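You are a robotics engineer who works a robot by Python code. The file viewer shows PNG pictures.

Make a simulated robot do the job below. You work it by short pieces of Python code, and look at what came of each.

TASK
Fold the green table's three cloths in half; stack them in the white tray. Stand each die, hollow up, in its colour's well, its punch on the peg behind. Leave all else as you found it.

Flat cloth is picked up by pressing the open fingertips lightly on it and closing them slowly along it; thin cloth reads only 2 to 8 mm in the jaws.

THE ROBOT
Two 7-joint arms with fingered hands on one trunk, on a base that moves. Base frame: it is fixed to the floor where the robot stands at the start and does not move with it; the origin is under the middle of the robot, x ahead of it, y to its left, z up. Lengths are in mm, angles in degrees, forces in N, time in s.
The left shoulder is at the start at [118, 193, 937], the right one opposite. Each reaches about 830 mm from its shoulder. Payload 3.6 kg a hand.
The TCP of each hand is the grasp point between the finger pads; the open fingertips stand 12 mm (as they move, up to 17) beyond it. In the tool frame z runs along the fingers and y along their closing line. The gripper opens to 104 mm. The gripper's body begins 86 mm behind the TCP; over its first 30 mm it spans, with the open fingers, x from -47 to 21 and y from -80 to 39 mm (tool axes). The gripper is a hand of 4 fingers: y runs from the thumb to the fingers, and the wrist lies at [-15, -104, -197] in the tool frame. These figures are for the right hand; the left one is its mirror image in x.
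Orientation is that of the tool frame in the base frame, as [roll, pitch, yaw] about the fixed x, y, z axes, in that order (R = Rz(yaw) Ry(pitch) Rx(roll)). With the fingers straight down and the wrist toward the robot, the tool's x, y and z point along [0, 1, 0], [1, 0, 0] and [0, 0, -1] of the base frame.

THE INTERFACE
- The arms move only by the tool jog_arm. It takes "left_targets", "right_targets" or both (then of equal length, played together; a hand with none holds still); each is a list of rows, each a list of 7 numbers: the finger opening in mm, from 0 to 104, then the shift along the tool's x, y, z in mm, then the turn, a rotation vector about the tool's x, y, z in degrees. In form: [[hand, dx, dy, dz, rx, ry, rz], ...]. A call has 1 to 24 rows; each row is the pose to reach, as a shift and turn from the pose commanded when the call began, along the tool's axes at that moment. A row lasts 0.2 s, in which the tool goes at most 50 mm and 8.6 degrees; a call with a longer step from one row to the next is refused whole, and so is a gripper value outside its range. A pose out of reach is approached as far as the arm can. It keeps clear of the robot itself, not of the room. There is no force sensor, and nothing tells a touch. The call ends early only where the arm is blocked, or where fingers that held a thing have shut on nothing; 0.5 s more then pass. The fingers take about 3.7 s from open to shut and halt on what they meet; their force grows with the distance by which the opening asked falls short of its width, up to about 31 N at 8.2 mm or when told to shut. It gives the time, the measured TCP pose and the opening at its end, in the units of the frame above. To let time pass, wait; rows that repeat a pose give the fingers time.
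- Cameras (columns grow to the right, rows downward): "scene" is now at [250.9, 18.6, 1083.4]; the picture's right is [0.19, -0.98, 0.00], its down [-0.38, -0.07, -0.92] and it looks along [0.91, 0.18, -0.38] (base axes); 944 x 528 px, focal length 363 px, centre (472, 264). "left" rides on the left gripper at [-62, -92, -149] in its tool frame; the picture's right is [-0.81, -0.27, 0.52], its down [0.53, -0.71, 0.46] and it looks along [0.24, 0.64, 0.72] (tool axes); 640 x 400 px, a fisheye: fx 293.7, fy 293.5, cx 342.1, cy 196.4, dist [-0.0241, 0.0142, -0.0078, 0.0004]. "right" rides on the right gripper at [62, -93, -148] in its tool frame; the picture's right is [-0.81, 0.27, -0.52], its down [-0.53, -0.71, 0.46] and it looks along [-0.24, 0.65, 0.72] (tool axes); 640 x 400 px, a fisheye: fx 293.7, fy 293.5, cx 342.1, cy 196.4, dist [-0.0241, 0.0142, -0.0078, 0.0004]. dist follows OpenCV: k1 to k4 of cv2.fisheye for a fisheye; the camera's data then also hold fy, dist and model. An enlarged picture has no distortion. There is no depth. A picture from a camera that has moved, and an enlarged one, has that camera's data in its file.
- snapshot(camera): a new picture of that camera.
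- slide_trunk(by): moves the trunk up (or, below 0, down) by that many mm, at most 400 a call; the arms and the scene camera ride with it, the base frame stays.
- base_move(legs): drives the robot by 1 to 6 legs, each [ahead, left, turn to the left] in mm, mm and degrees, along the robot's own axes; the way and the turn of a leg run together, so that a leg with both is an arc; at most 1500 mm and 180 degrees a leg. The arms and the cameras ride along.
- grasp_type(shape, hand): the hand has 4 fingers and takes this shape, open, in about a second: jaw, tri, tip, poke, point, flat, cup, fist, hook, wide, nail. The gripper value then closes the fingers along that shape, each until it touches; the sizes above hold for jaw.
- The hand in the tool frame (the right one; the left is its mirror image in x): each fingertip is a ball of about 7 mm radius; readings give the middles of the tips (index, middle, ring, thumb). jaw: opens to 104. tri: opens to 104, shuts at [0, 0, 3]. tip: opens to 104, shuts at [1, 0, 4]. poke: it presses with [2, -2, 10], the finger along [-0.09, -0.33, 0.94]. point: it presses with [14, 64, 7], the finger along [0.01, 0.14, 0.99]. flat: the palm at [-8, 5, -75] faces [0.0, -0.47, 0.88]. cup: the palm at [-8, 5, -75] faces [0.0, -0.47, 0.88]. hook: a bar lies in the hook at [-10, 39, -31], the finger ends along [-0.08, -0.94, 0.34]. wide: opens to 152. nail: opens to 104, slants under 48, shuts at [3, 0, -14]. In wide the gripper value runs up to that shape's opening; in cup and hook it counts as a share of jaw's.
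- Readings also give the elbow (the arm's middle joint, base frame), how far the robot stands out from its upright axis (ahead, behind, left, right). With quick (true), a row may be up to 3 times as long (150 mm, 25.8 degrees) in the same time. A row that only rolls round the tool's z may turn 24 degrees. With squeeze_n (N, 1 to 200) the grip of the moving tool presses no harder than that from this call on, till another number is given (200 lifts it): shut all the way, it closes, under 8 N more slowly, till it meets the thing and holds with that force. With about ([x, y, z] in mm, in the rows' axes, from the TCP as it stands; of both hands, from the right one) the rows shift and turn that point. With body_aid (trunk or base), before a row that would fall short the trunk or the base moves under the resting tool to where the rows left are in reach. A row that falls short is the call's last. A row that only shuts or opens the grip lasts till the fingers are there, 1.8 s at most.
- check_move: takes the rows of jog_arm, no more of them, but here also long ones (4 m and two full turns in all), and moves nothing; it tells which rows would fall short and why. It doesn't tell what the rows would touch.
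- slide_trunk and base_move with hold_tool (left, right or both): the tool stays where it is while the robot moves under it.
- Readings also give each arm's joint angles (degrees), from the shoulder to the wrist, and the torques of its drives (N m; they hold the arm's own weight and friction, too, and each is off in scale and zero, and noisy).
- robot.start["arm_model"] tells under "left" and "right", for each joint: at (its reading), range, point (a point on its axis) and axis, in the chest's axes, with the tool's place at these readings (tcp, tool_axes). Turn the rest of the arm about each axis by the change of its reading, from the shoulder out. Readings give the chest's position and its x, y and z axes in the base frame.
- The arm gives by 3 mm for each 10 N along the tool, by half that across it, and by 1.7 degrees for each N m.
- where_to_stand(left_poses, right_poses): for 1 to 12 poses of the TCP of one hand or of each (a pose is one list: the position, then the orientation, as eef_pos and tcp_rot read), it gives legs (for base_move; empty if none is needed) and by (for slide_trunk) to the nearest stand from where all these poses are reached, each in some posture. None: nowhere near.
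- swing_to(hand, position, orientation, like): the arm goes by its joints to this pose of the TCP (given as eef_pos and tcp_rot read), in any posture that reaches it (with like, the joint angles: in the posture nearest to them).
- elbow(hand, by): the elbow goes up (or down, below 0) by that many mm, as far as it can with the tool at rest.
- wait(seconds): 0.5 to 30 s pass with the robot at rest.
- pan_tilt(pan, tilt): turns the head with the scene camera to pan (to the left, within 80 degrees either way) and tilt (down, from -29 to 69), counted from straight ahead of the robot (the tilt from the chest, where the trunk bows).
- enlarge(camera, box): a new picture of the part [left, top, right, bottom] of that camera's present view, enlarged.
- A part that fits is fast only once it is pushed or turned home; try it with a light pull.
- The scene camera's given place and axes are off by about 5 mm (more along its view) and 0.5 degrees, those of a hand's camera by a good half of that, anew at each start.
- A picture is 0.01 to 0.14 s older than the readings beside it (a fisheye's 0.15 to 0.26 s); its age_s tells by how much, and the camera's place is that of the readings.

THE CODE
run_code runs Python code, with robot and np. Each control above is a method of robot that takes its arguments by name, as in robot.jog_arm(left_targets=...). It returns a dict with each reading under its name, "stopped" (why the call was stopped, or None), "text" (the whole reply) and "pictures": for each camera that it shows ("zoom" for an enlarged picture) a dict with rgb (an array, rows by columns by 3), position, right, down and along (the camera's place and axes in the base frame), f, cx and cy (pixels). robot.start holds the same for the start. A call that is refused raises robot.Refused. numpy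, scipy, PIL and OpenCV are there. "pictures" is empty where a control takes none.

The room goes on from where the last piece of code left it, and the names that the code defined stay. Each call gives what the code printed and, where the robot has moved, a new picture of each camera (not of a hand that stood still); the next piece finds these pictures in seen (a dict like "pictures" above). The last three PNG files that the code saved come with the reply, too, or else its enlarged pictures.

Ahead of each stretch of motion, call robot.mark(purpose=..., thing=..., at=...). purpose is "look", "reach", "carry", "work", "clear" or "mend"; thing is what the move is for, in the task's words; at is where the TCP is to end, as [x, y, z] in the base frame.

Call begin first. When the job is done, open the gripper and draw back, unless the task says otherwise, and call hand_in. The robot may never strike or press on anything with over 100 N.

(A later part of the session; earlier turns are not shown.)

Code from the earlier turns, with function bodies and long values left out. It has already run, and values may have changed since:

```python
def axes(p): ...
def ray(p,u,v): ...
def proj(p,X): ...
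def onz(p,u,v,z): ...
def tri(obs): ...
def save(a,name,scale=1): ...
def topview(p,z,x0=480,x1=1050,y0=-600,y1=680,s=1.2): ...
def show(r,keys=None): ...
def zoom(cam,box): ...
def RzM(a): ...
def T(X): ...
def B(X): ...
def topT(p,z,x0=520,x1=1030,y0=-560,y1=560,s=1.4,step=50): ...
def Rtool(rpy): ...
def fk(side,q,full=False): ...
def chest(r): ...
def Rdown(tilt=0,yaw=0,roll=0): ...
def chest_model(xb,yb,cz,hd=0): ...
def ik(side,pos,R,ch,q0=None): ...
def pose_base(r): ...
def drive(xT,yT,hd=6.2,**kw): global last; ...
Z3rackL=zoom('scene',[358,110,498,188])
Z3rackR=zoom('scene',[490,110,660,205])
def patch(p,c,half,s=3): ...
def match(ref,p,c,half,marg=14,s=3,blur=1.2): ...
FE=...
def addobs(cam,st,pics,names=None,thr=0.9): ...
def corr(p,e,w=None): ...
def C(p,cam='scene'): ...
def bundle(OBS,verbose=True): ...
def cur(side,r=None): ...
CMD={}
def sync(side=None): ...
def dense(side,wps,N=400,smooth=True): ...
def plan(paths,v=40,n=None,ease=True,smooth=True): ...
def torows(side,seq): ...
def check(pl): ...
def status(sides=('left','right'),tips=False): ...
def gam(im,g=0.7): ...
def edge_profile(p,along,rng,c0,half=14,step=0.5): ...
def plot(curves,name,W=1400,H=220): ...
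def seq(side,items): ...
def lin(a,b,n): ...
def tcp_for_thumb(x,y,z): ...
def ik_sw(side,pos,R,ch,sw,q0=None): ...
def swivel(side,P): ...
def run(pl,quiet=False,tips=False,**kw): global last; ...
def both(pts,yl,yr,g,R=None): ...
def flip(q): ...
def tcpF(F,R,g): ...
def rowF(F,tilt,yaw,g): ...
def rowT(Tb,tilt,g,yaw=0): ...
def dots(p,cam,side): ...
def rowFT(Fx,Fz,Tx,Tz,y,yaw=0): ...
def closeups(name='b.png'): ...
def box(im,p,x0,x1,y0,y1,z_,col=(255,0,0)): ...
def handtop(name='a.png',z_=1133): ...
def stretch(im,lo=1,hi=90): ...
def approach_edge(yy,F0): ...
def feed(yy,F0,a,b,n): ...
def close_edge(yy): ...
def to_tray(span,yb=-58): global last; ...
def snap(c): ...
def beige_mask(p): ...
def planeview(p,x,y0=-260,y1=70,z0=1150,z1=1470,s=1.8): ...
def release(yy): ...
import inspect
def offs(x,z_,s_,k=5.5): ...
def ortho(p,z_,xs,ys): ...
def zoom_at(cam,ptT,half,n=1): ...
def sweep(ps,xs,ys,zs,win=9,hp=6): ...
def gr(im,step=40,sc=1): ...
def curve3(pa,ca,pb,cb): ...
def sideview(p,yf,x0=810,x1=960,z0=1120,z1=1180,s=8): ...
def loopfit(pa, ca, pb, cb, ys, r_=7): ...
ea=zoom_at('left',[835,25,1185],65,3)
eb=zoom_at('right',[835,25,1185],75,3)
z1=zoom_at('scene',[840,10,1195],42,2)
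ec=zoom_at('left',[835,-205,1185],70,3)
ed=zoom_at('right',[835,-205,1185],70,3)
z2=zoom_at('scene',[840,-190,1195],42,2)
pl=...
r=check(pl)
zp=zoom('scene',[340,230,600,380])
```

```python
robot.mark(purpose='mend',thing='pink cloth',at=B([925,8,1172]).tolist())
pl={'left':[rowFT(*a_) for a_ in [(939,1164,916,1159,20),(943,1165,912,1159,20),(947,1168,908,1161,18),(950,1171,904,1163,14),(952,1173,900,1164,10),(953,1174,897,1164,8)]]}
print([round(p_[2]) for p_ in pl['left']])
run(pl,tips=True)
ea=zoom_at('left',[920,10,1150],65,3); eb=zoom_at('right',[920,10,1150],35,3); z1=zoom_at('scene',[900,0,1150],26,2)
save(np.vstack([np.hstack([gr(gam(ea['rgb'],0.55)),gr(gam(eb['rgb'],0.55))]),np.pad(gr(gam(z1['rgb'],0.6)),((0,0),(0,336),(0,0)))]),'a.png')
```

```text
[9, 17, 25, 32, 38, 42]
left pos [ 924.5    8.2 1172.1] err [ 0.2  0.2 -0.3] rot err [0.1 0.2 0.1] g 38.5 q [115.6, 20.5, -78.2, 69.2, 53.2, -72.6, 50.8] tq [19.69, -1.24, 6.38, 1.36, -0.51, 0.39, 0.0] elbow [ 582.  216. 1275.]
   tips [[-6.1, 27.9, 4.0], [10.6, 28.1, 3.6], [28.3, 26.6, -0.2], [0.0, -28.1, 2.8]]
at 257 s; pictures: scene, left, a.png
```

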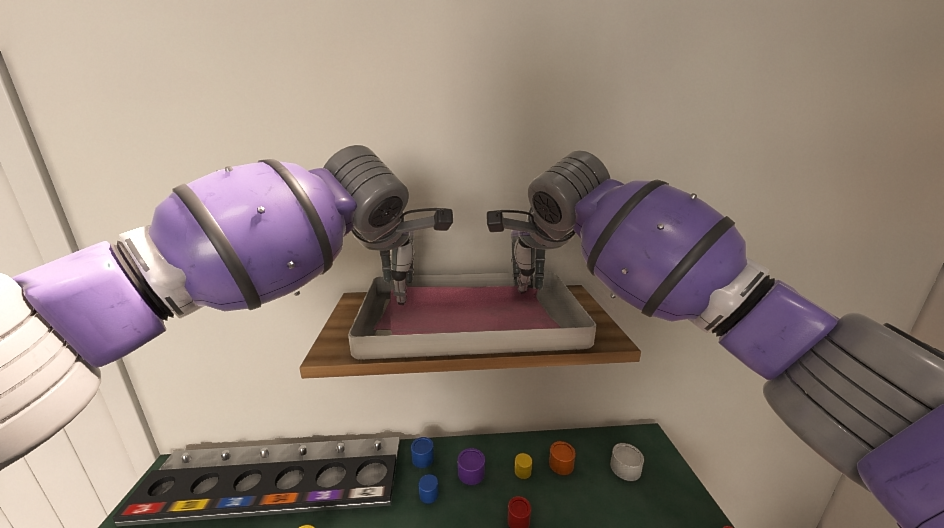

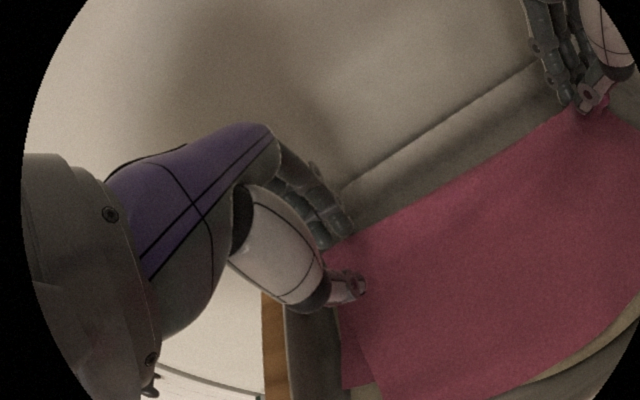

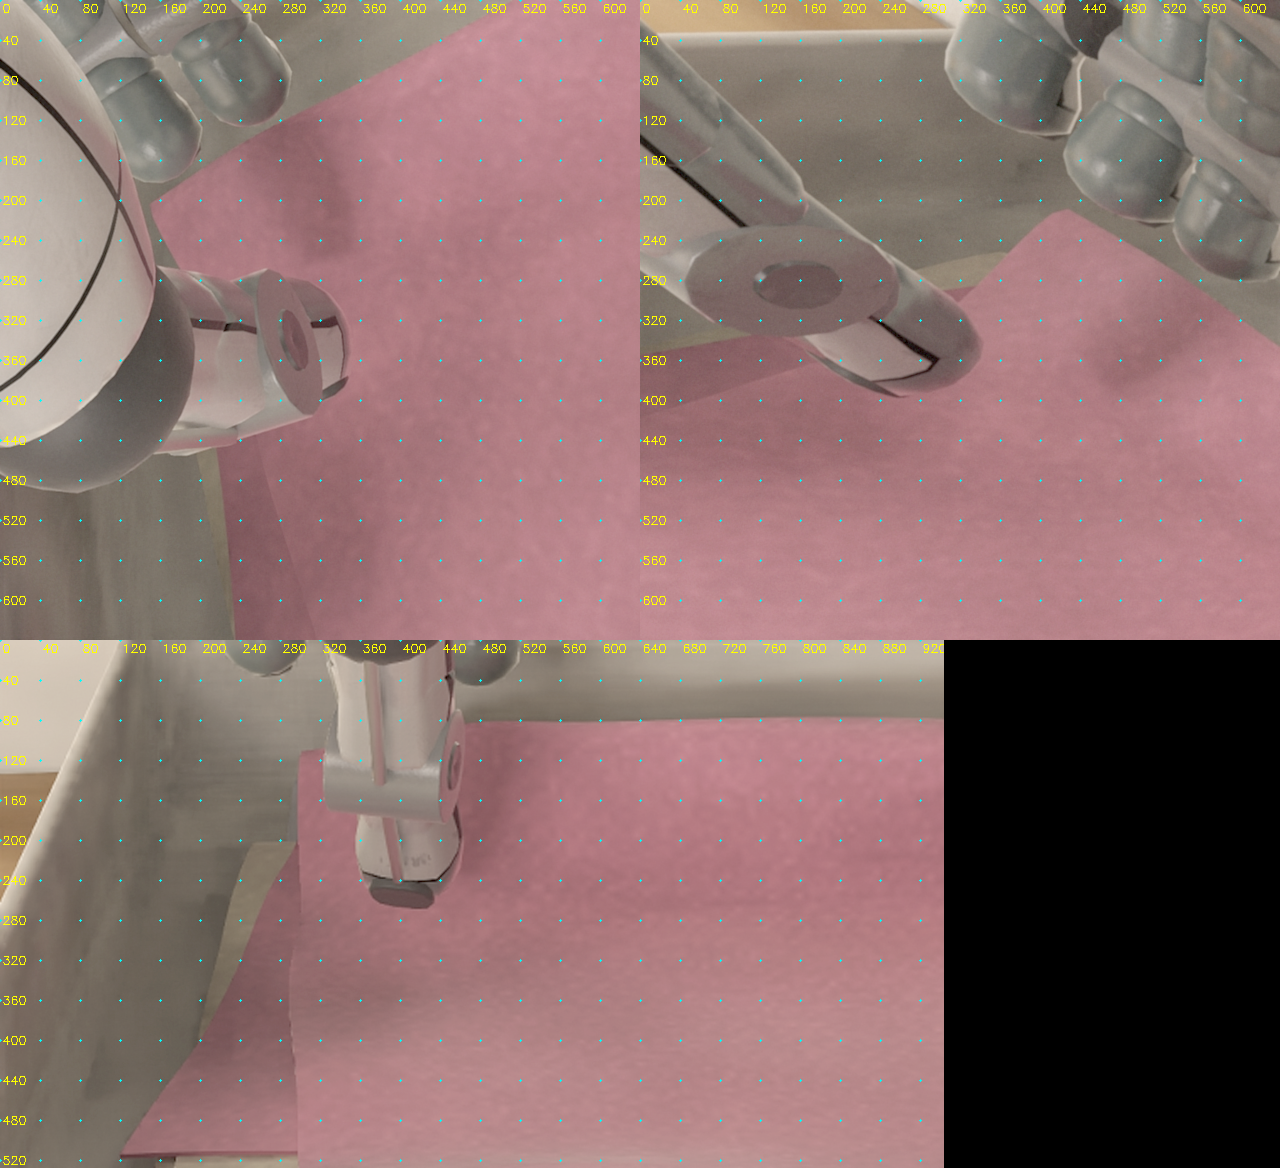

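```python
loopfit(ea,[(152,203),(280,122),(400,55),(490,0)],z1,[(302,110),(320,105),(470,82),(600,82),(800,77)],[25,15,5,-5,-20,-35],r_=6)
print('side'); curve3(eb,[(428,210),(405,220),(380,245),(350,275),(325,295)],z1,[(305,108),(299,125),(298,170),(298,220),(300,270),(291,330),(292,400),(298,460),(298,520)])
print('side2'); curve3(eb,[(190,360),(120,380),(50,400)],ea,[(258,450),(275,520),(295,580),(315,640)])
print('side3'); curve3(ea,[(258,450),(275,520),(295,580),(315,640)],z1,[(305,108),(299,125),(298,170),(298,220),(300,270),(291,330),(292,400),(298,460),(298,520)])
X,e=tri([(ea,152,205),(eb,425,210),(z1,302,110)]); print(T(X),e)
print('low corner',[T(onz(z1,122,515,z_)).round(1) for z_ in (1135,1140)])
```

```text
25 centre [ 941.5 1152.5] top 1158.5 back 947.5
15 centre [ 939.3 1154.9] top 1160.9 back 945.3
5 centre [ 937.4 1157. ] top 1163.0 back 943.4
-5 centre [ 936.1 1157.9] top 1163.9 back 942.1
-20 centre [ 935.9 1157.5] top 1163.5 back 941.9
-35 centre [ 936.1 1157.3] top 1163.3 back 942.1
side
   [ 947.6   31.8 1156. ] [0. 0.]
   [ 944.2   32.5 1154.2] [0.1 0.1]
   [ 939.3   32.2 1150.6] [0. 0.]
   [ 933.5   31.8 1146.4] [0. 0.]
   [ 928.9   31.3 1144.1] [0. 0.]
side2
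   [ 908.1   29.5 1139.7] [0.2 0.2]
   [ 899.8   28.9 1140. ] [0. 0.]
   [ 891.7   27.7 1140.8] [0. 0.]
side3
   [ 908.1   29.6 1139.3] [0. 0.]
   [ 896.4   28.4 1140.6] [0. 0.]
   [ 887.3   27.  1141.1] [0. 0.]
   [ 879.2   26.  1140.8] [0. 0.]
[ 947.01   31.9  1155.66] [0.64 0.37 0.34]
low corner [array([ 856.2,   46.9, 1135. ]), array([ 847.5,   44.9, 1140. ])]
at 257 s; pictures: none, as the robot has not moved
```

```python
robot.mark(purpose='mend',thing='pink cloth',at=B([958,10,1161]).tolist())
rows=[(959,1170,900,1157),(966,1165,903,1150.5),(970,1162,906,1148.3),(971,1161,911,1148.3),(972,1161,916,1149.3),(972,1161,921,1151),(972,1161,926,1153),(972,1161,931,1154.3),(972,1161,936,1155),(972,1161,941,1155),(972,1161,945,1155)]
pl={'left':[rowFT(*a_,8+2*i/10) for i,a_ in enumerate(rows)]}
print([round(p_[2]) for p_ in pl['left']])
r=check(pl)
if 'every row' in r['text']: run(pl,tips=True)
ea=zoom_at('left',[920,10,1150],65,3); eb=zoom_at('right',[940,10,1150],35,3); z1=zoom_at('scene',[900,0,1150],26,2)
save(np.vstack([np.hstack([gr(gam(ea['rgb'],0.55)),gr(gam(eb['rgb'],0.55))]),np.pad(gr(gam(z1['rgb'],0.6)),((0,0),(0,336),(0,0)))]),'b.png')
handtop('a.png',z_=1138)
```

```text
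[45, 50, 50, 46, 42, 37, 32, 27, 21, 17, 13]
check: every row is in reach
left fingertips at the last pose, as now bent (base frame): [[979.0, 110.0, 1164.0], [978.0, 127.0, 1164.0], [974.0, 144.0, 1168.0], [925.0, 110.0, 1151.0]]
left pos [ 957.5    9.4 1161.7] err [-0.1 -0.6  0.3] rot err [-0.2  0.1  0.1] g 13.8 q [113.7, 17.7, -78.2, 61.9, 49.6, -65.8, 48.8] tq [19.35, -0.94, 5.53, 1.85, -0.65, 0.57, 0.08] elbow [ 586.  202. 1265.]
   tips [[-6.4, 13.2, 2.6], [10.8, 13.7, 4.5], [28.5, 13.0, 0.1], [-0.5, -11.5, 2.8]]
at 261 s; pictures: scene, left, b.png, a.png
```

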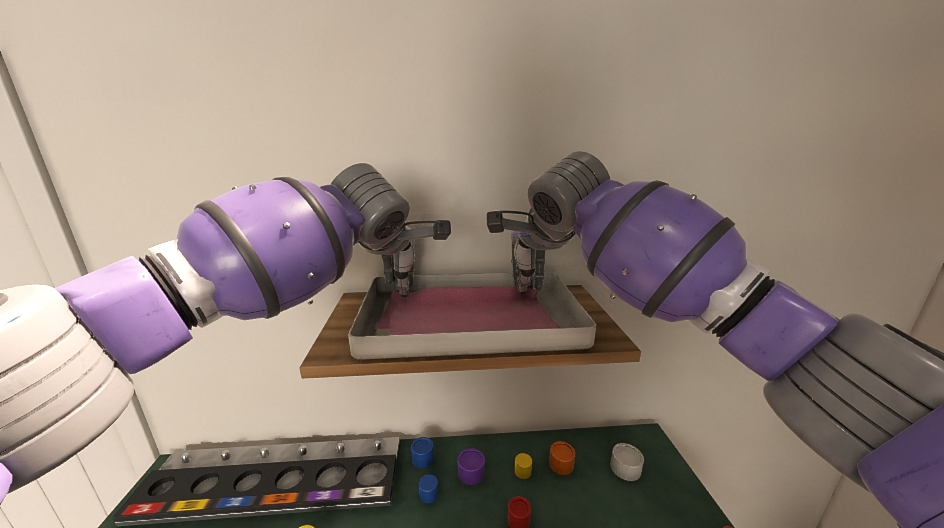

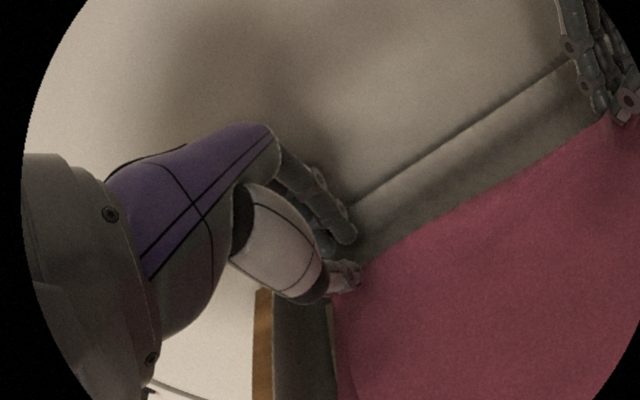

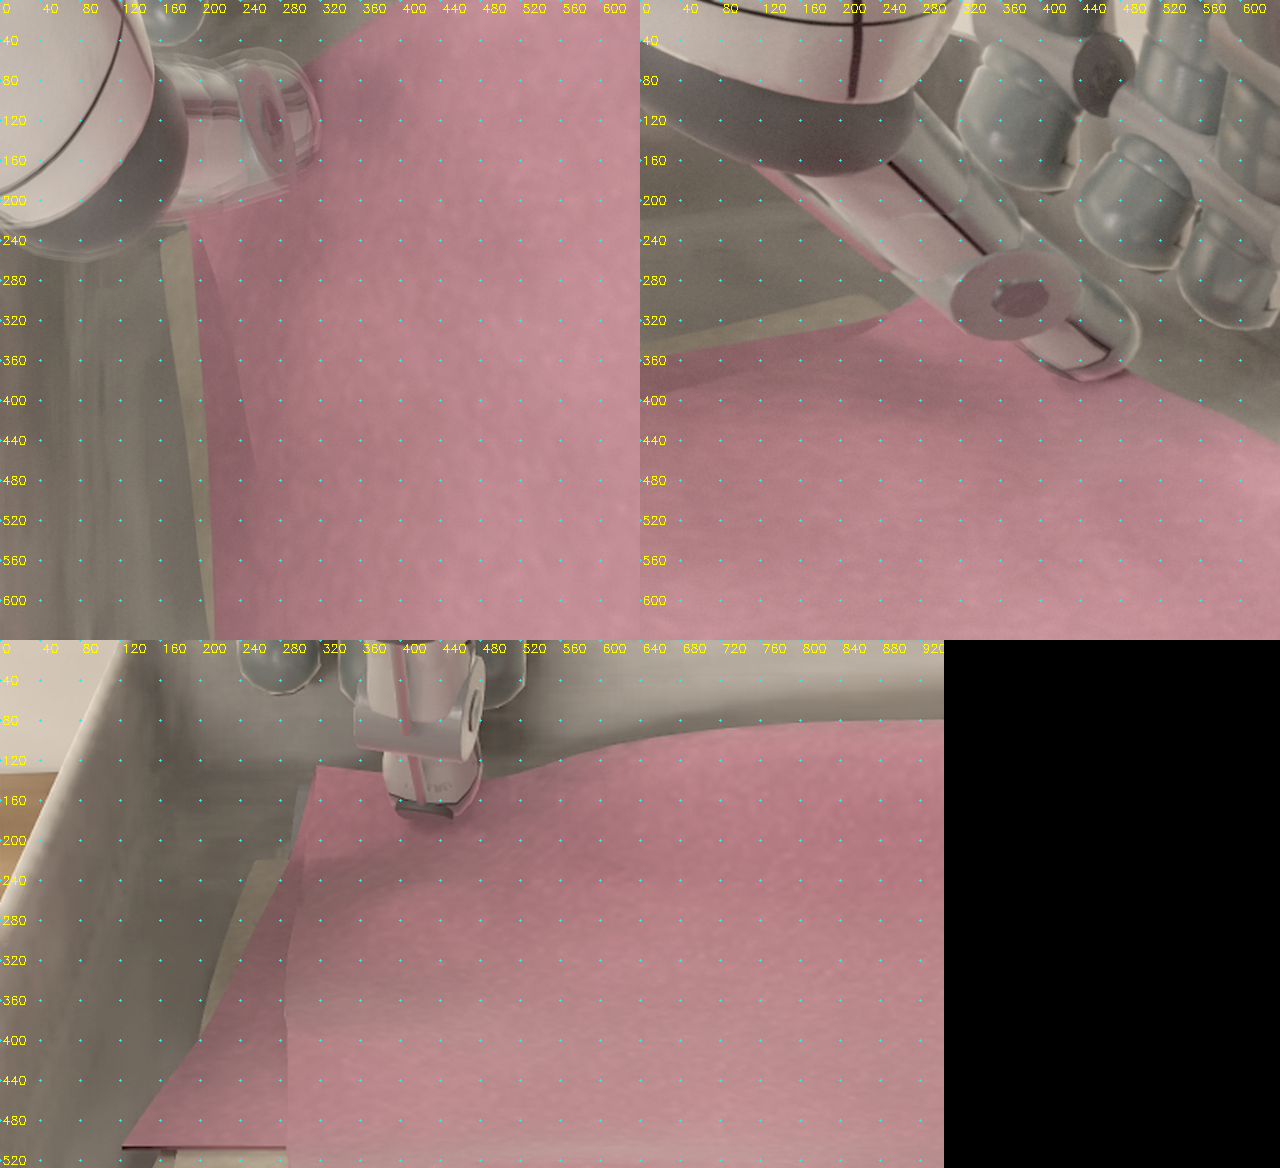

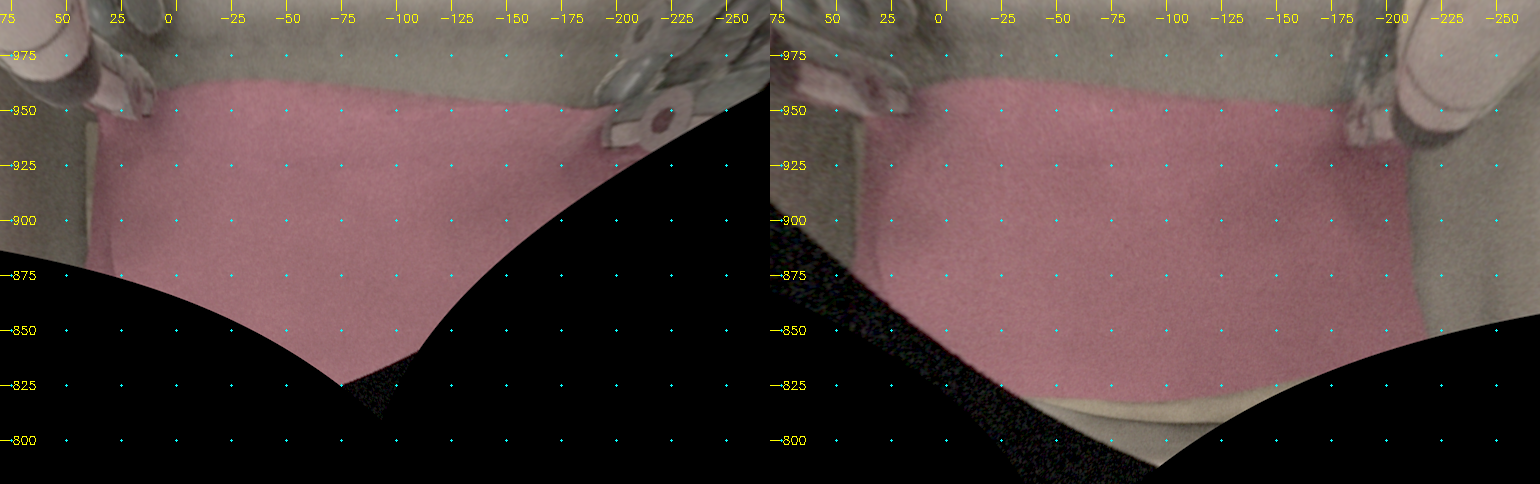

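```python
from scipy.optimize import least_squares
def rowTI(Tb,Ib,roll,side='left'):
    Tb=np.array(Tb,float); Ib=np.array(Ib,float); sx=-6.3 if side=='left' else 6.3
    def f(v):
        R=Rdown(v[0],v[1],roll); return R@np.array([sx,v[2]+15,0.5])-(Ib-Tb)
    d=Ib-Tb; v=least_squares(f,[0,np.degrees(np.arctan2(d[1],d[0])),np.linalg.norm(d)-15]).x
    R=Rdown(v[0],v[1],roll); return (Tb-R@np.array([0,-(v[2]/2+7.5),2.8]),R,v[2]),v
robot.mark(purpose='mend',thing='pink cloth',at=B([872,28,1175]).tolist())
h,v=rowTI([858,36,1172],[886,17,1173],10); print(h[0],v)
c0=CMD['left']
pl=plan({'left':([(c0[0]+[-4,0,18],c0[1]),([905,20,1184],Rdown(8,-14,6)),(h[0],h[1])],[(0,c0[2]),(1,h[2])])},v=22)
r=check(pl); print(len(pl['left']))
if 'every row' in r['text']: run(pl,tips=True)
ea=zoom_at('left',[850,15,1140],75,1); z1=zoom_at('scene',[880,10,1150],30,2)
save(np.hstack([gr(gam(ea['rgb'],0.55)),np.pad(gr(gam(z1['rgb'],0.6)),((0,112),(0,0),(0,0)))]),'b.png')
handtop('a.png',z_=1137)
```

```text
[ 872.78   28.96 1176.04] [  4.53 -22.96  18.26]
check: every row is in reach
left fingertips at the last pose, as now bent (base frame): [[877.0, 113.0, 1172.0], [880.0, 130.0, 1175.0], [886.0, 145.0, 1182.0], [851.0, 127.0, 1172.0]]
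11
left pos [ 872.8   29.  1176. ] err [ 0.1  0.  -0. ] rot err [ 0.2 -0.1 -0.1] g 16.8 q [116.8, 29.0, -76.6, 80.2, 65.3, -74.2, 25.5] tq [18.62, -1.69, 6.58, 0.83, -0.36, 0.42, 0.01] elbow [ 566.  260. 1279.]
   tips [[-5.3, 16.3, 3.8], [11.1, 16.4, 4.1], [28.5, 17.5, 0.1], [0.2, -17.3, 2.9]]
at 263 s; pictures: scene, left, b.png, a.png
```

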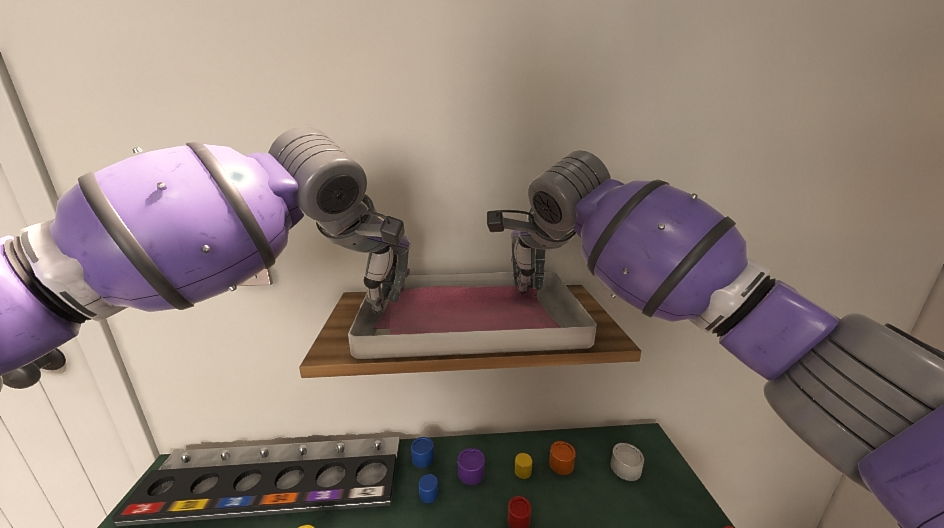

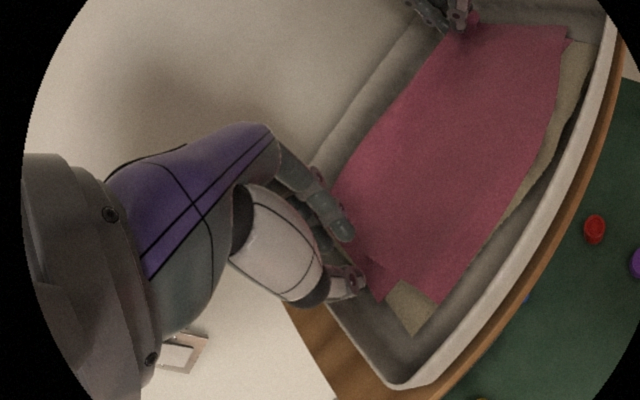

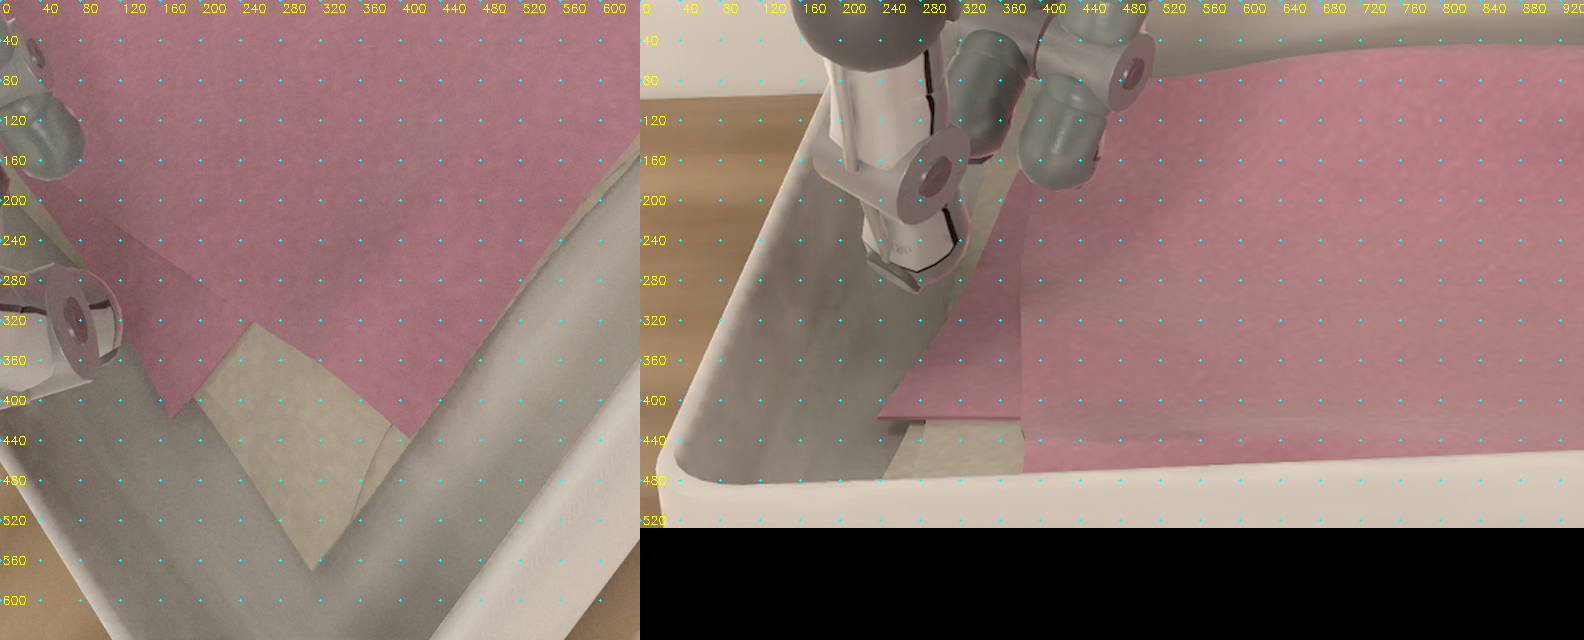

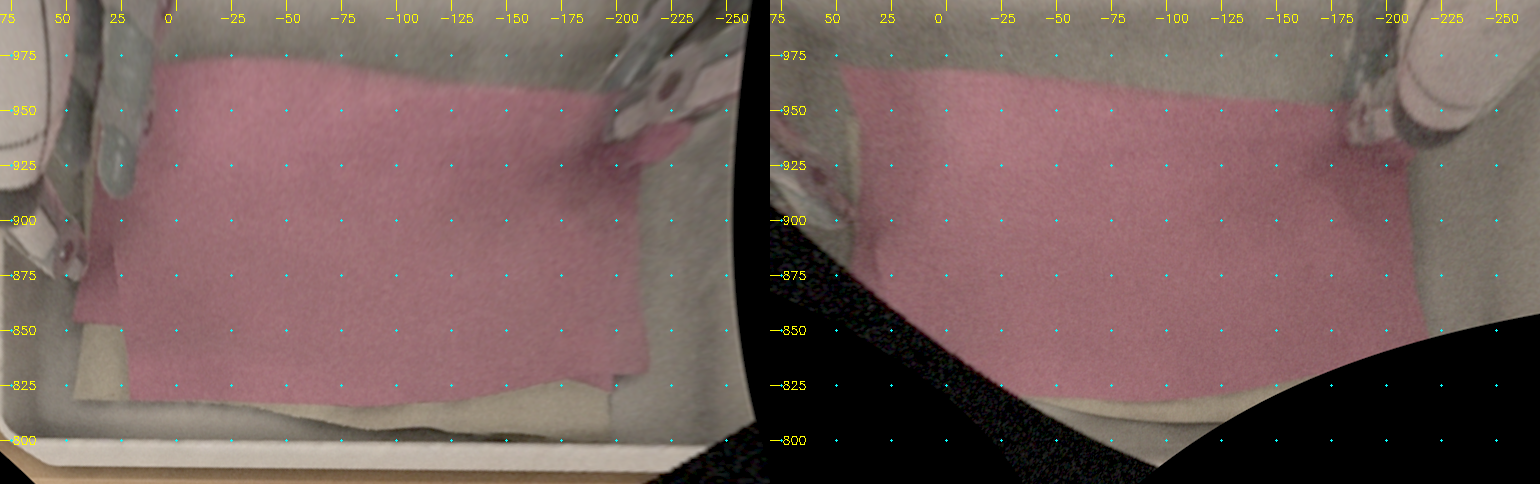

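```python
robot.mark(purpose='mend',thing='pink cloth',at=B([892,28,1147]).tolist())
q=[]
for dz in (22,12,5,1.5,0): q.append(rowTI([861,35.5,1142.3+dz],[888,15,1143.8+dz],10)[0])
for x in np.linspace(888,922,9)[1:]: q.append(rowTI([861,35.5,1142.3],[x,15+(x-888)*0.1,1143.8],10)[0])
pl={'left':q}; print([round(p_[2]) for p_ in q])
r=check(pl)
if 'every row' in r['text']: run(pl,tips=True)
z1=zoom_at('scene',[880,10,1150],40,1)
save(gam(z1['rgb'],0.6),'b.png')
handtop('a.png',z_=1137)
```

```text
[18, 18, 18, 18, 18, 22, 25, 29, 32, 36, 40, 44, 48]
check: every row is in reach
left fingertips at the last pose, as now bent (base frame): [[899.0, 119.0, 1142.0], [900.0, 136.0, 1145.0], [902.0, 152.0, 1152.0], [866.0, 127.0, 1143.0]]
left pos [ 891.    29.1 1149.2] err [-0.8 -0.4  2.6] rot err [-0.2  0.1 -0.2] g 48.1 q [115.5, 23.2, -79.7, 73.2, 58.9, -77.6, 37.4] tq [16.04, -0.88, 4.84, 1.24, -0.42, 0.24, 0.09] elbow [ 577.  231. 1275.]
   tips [[-6.0, 31.9, 3.6], [11.6, 29.4, 2.5], [27.6, 28.2, -0.1], [0.1, -31.5, 2.9]]
at 267 s; pictures: scene, left, b.png, a.png
```

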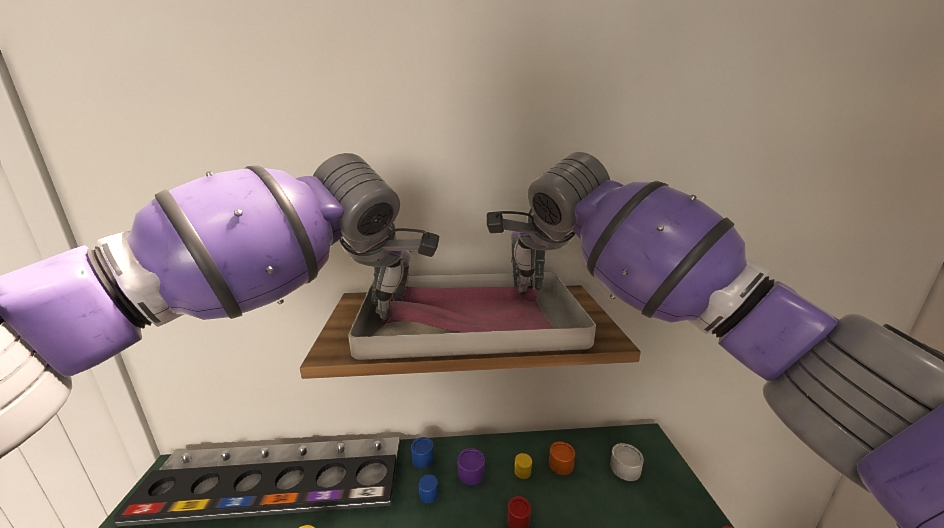

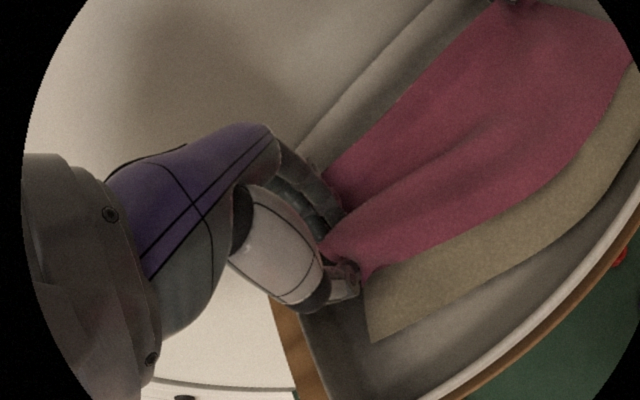

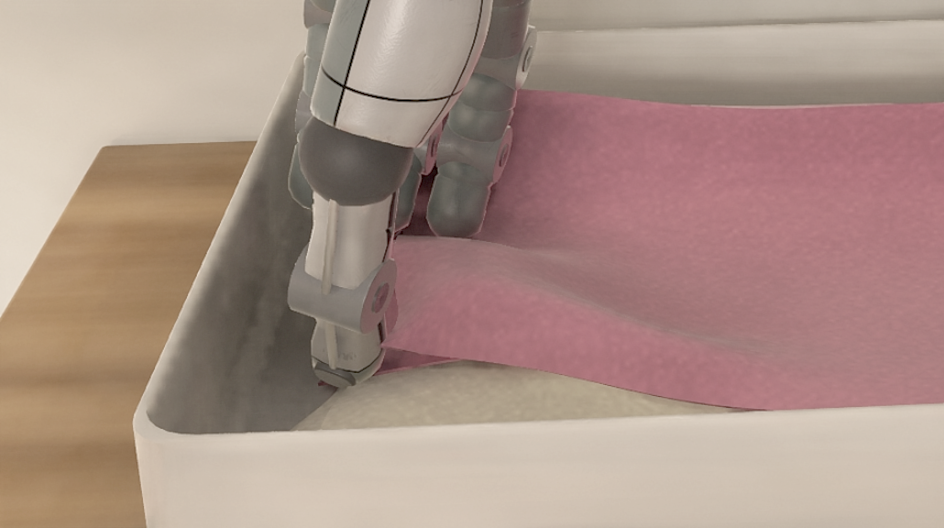

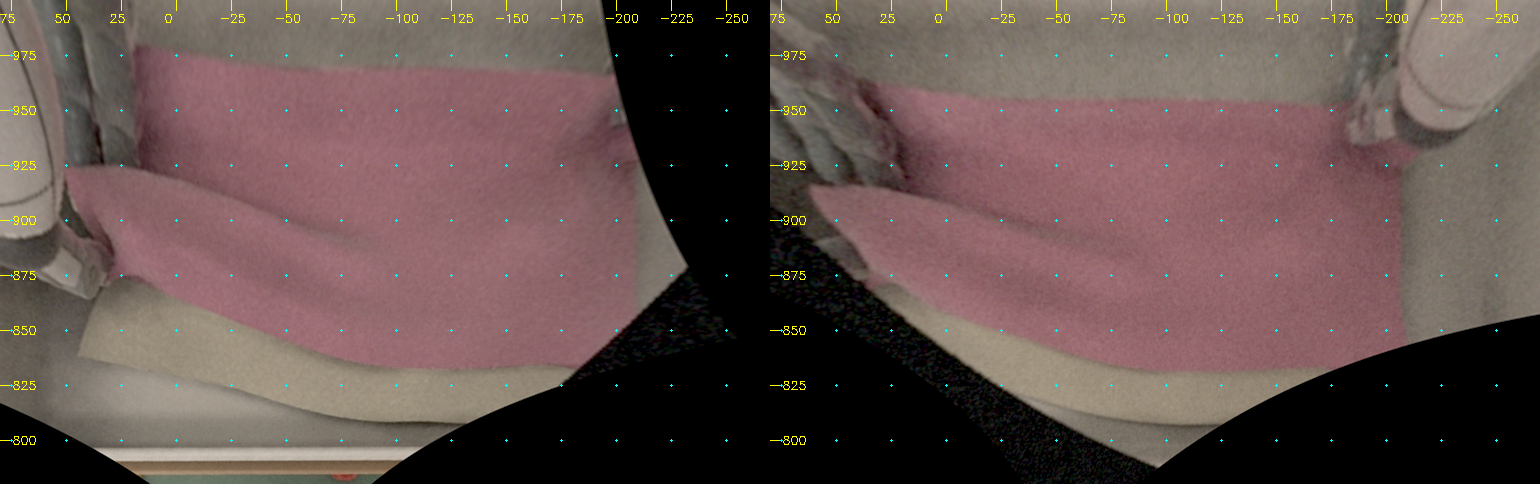

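```python
robot.mark(purpose='clear',thing='pink cloth',at=B([880,25,1195]).tolist())
c0=CMD['left']
pl={'left':[(c0[0]+d,c0[1],c0[2]) for d in ([0,0,4],[0,0,12],[-1,0,24],[-5,-1,38],[-10,-3,47])]}
run(pl,tips=True)
z1=zoom_at('scene',[880,-20,1150],45,1)
save(gam(z1['rgb'],0.6),'b.png')
handtop('a.png',z_=1139)
```

```text
left pos [ 881.8   26.7 1193.2] err [ 0.1  0.2 -0.4] rot err [-0.2  0.1 -0.1] g 47.2 q [120.4, 22.6, -78.9, 72.8, 62.2, -81.4, 36.5] tq [19.07, -1.89, 6.47, 0.82, -0.47, 0.33, 0.02] elbow [ 575.  228. 1299.]
   tips [[-6.6, 29.6, 4.6], [11.7, 30.5, 4.1], [28.0, 30.6, 0.4], [0.0, -32.1, 2.8]]
at 268 s; pictures: scene, left, b.png, a.png
```

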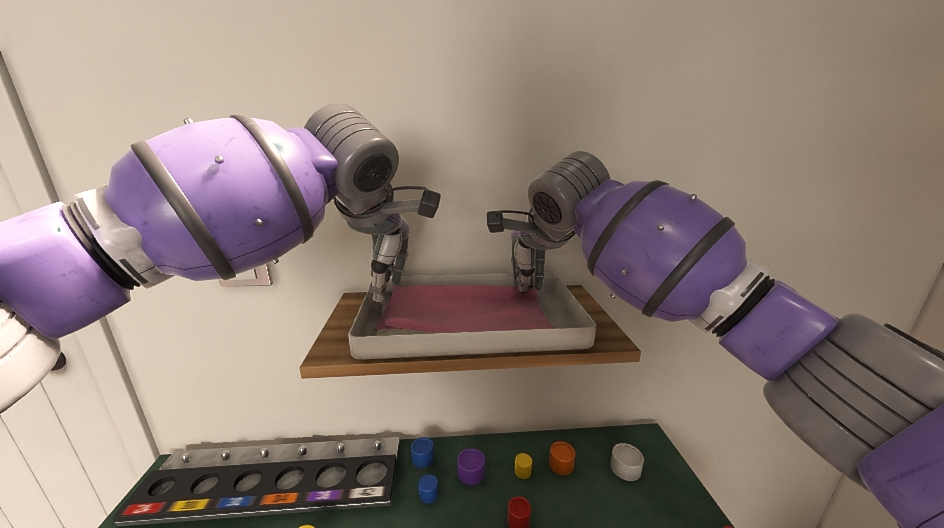

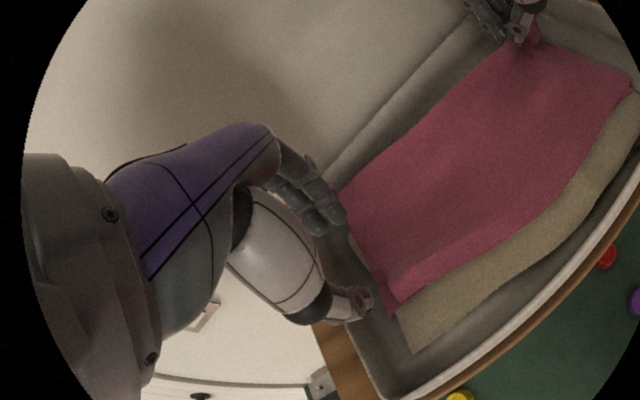

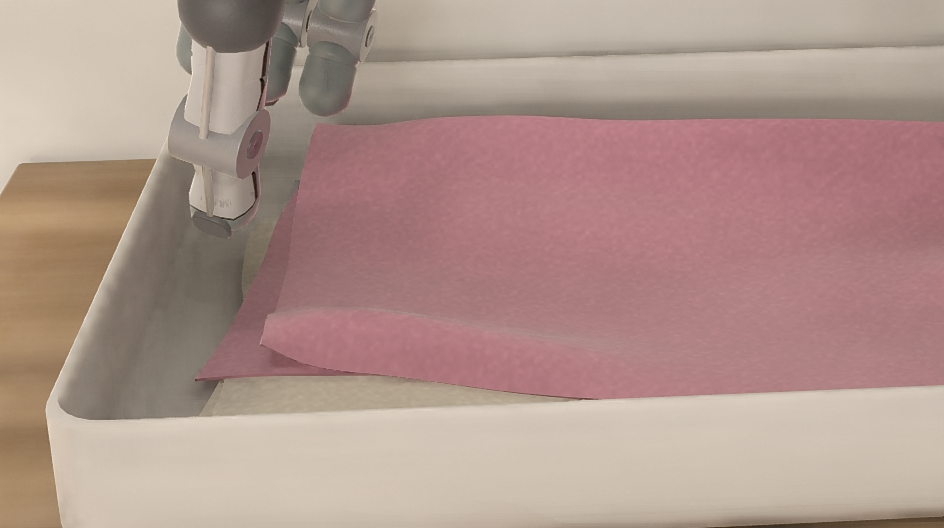

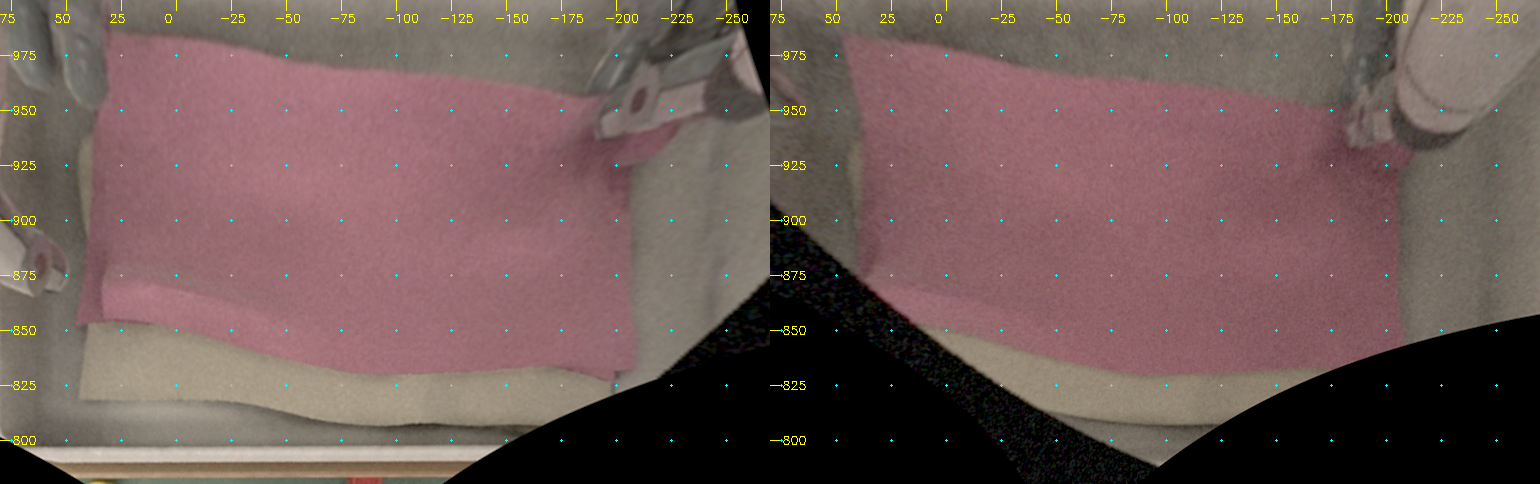

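```python
robot.mark(purpose='clear',thing='pink cloth',at=B([850,-182,1235]).tolist())
c0=CMD['right']
q=[(c0[0],c0[1],8),(c0[0]+[0,0,2],c0[1],15),(c0[0]+[-1,0,6],c0[1],22),(c0[0]+[-2,0,15],c0[1],28),(c0[0]+[-5,0,28],c0[1],34),(c0[0]+[-14,0,43],Rdown(9),40),(c0[0]+[-32,0,56],Rdown(8),46),(c0[0]+[-54,0,64],Rdown(7),50),(c0[0]+[-72,0,67],Rdown(6),54),(c0[0]+[-80,0,68],Rdown(6),56)]
pl=plan({'left':([([850,15,1231],Rdown(6))],[(0,48),(1,56)])},n=len(q)); pl['right']=q
r=check(pl)
if 'every row' in r['text']: run(pl,tips=True)
handtop('a.png',z_=1140)
zp=zoom('scene',[340,230,600,380]); save(gam(zp['rgb'],0.6),'b.png')
```

```text
check: every row is in reach
left fingertips at the last pose, as now bent (base frame): [[874.0, 104.0, 1230.0], [873.0, 121.0, 1230.0], [871.0, 138.0, 1234.0], [812.0, 103.0, 1225.0]]
right fingertips at the last pose, as now bent (base frame): [[872.0, -83.0, 1229.0], [867.0, -100.0, 1227.0], [868.0, -117.0, 1231.0], [861.0, -89.0, 1230.0]]
left pos [ 849.9   15.3 1230.9] err [-0.1  0.3 -0.1] rot err [ 0.1 -0.1 -0. ] g 55.2 q [121.6, 26.2, -74.6, 82.8, 61.6, -86.9, 53.8] tq [18.1, -1.33, 6.45, 0.58, -0.58, 0.4, 0.0] elbow [ 566.  246. 1308.]
   tips [[-5.8, 35.0, 4.0], [11.3, 34.6, 4.0], [28.3, 35.1, 0.0], [-0.1, -36.3, 3.4]]
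right pos [ 849.8 -182.1 1230.8] err [-0.2 -0.1 -0.2] rot err [-0.1 -0.2 -0.1] g 54.8 q [110.4, 28.3, -56.6, 84.7, 52.3, -94.1, 43.3] tq [16.84, -0.41, 6.91, 0.49, -0.33, 0.45, 0.07] elbow [ 561. -378. 1259.]
   tips [[6.1, 35.4, 3.6], [-11.1, 34.7, 3.5], [-27.8, 35.3, 0.2], [0.9, -35.7, 3.1]]
at 271 s; pictures: scene, right, left, a.png, b.png
```

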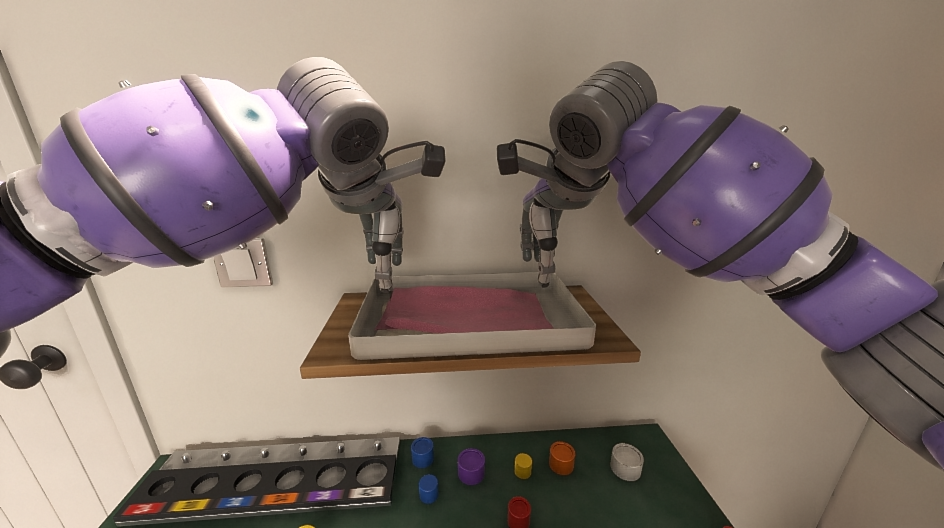

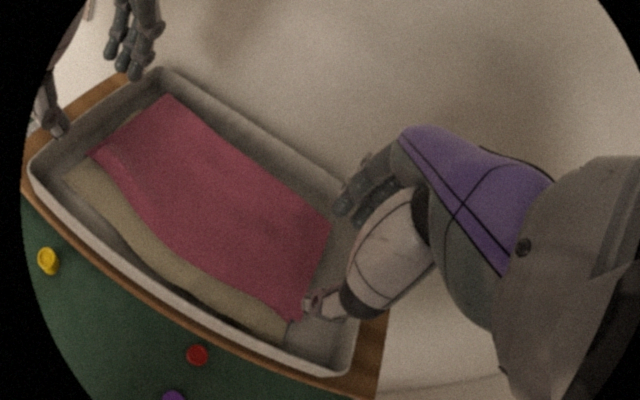

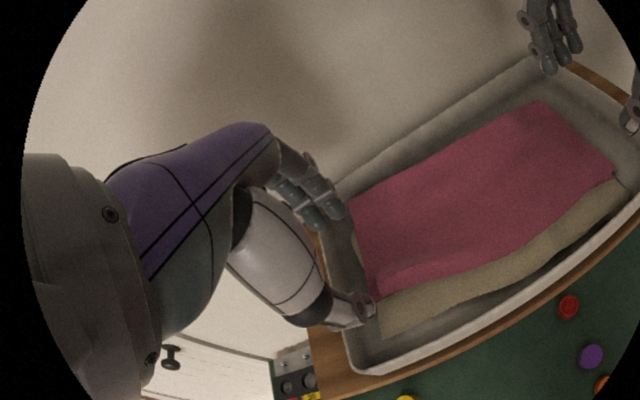

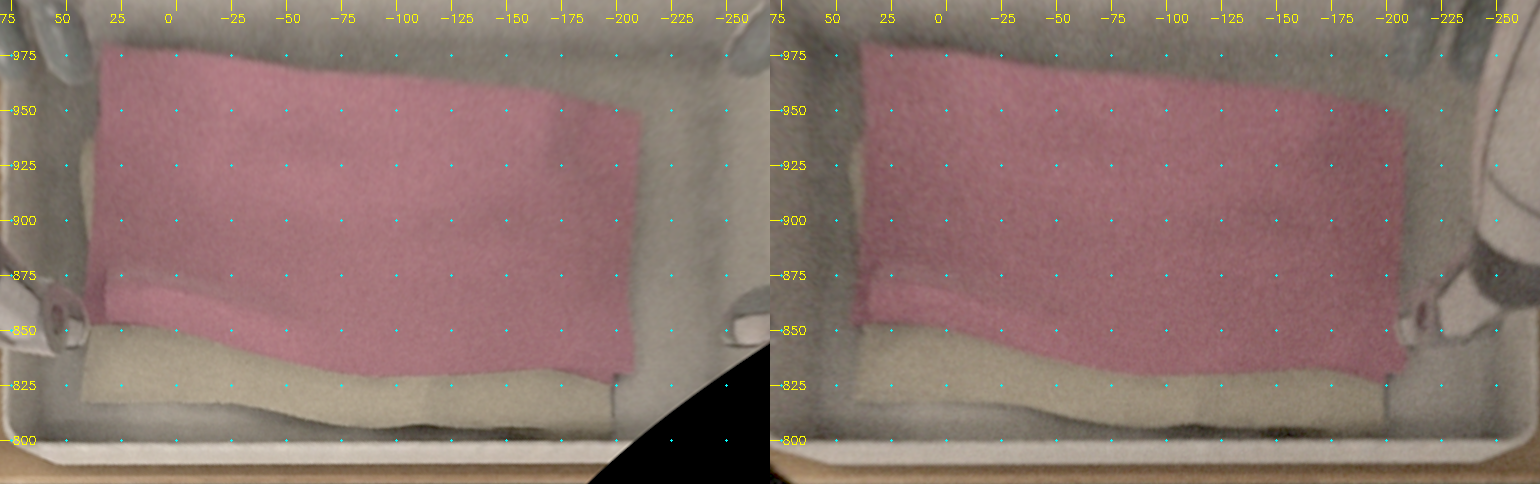

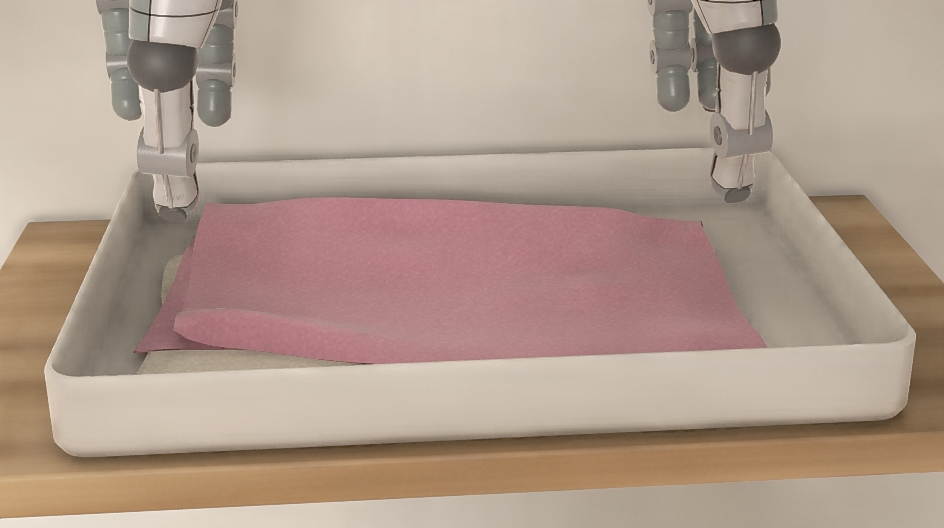

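```python
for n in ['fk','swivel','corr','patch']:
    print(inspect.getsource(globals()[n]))
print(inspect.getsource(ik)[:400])
print({k:v for k,v in robot.start.items() if k in('stands out','chest position','chest axes','trunk travel left (down, up)','left_eef_pos','left_elbow')})
print(list(FE.keys()))
save(np.vstack([Z3rackL['rgb'],Z3rackR['rgb']]),'a.png')
```

```text
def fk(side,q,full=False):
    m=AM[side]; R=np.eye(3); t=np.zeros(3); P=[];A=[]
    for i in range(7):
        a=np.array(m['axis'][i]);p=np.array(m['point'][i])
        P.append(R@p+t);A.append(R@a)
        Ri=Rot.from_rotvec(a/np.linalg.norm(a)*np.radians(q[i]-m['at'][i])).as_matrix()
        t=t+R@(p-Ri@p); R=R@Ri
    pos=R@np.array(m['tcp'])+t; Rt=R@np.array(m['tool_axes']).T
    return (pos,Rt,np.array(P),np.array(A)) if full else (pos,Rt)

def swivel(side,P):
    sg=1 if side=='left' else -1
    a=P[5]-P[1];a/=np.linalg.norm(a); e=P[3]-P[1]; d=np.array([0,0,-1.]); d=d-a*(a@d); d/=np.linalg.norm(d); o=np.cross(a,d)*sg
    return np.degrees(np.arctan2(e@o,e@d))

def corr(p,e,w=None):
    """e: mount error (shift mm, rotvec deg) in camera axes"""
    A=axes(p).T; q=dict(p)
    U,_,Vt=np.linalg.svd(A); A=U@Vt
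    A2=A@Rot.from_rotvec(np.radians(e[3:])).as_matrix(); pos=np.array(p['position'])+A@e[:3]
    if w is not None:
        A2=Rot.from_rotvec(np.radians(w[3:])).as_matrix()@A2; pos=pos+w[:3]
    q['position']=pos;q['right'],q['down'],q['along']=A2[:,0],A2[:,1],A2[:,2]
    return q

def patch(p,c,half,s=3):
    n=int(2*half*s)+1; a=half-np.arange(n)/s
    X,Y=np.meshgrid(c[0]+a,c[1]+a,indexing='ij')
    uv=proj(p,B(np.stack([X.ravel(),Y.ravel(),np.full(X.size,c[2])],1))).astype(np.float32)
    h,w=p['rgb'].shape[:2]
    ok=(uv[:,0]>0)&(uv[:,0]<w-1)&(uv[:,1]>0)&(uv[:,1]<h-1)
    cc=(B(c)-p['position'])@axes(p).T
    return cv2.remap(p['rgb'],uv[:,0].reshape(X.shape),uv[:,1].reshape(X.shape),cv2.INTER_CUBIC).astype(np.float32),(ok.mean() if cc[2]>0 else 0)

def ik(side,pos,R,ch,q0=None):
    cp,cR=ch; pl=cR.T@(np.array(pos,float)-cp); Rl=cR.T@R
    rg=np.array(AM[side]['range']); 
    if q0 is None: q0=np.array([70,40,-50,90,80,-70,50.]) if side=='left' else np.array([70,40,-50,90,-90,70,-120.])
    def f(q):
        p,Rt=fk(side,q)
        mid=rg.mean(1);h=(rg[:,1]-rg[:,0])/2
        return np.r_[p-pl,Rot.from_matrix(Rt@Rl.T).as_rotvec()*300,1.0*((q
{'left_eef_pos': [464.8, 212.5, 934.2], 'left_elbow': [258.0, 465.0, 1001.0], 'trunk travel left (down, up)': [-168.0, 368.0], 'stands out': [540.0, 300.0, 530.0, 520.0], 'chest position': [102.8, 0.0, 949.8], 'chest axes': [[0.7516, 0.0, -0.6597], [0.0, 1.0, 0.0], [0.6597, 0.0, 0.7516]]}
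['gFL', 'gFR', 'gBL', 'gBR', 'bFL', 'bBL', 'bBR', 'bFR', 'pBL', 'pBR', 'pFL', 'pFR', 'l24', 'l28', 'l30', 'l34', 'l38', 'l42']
at 271 s; pictures: a.png
```

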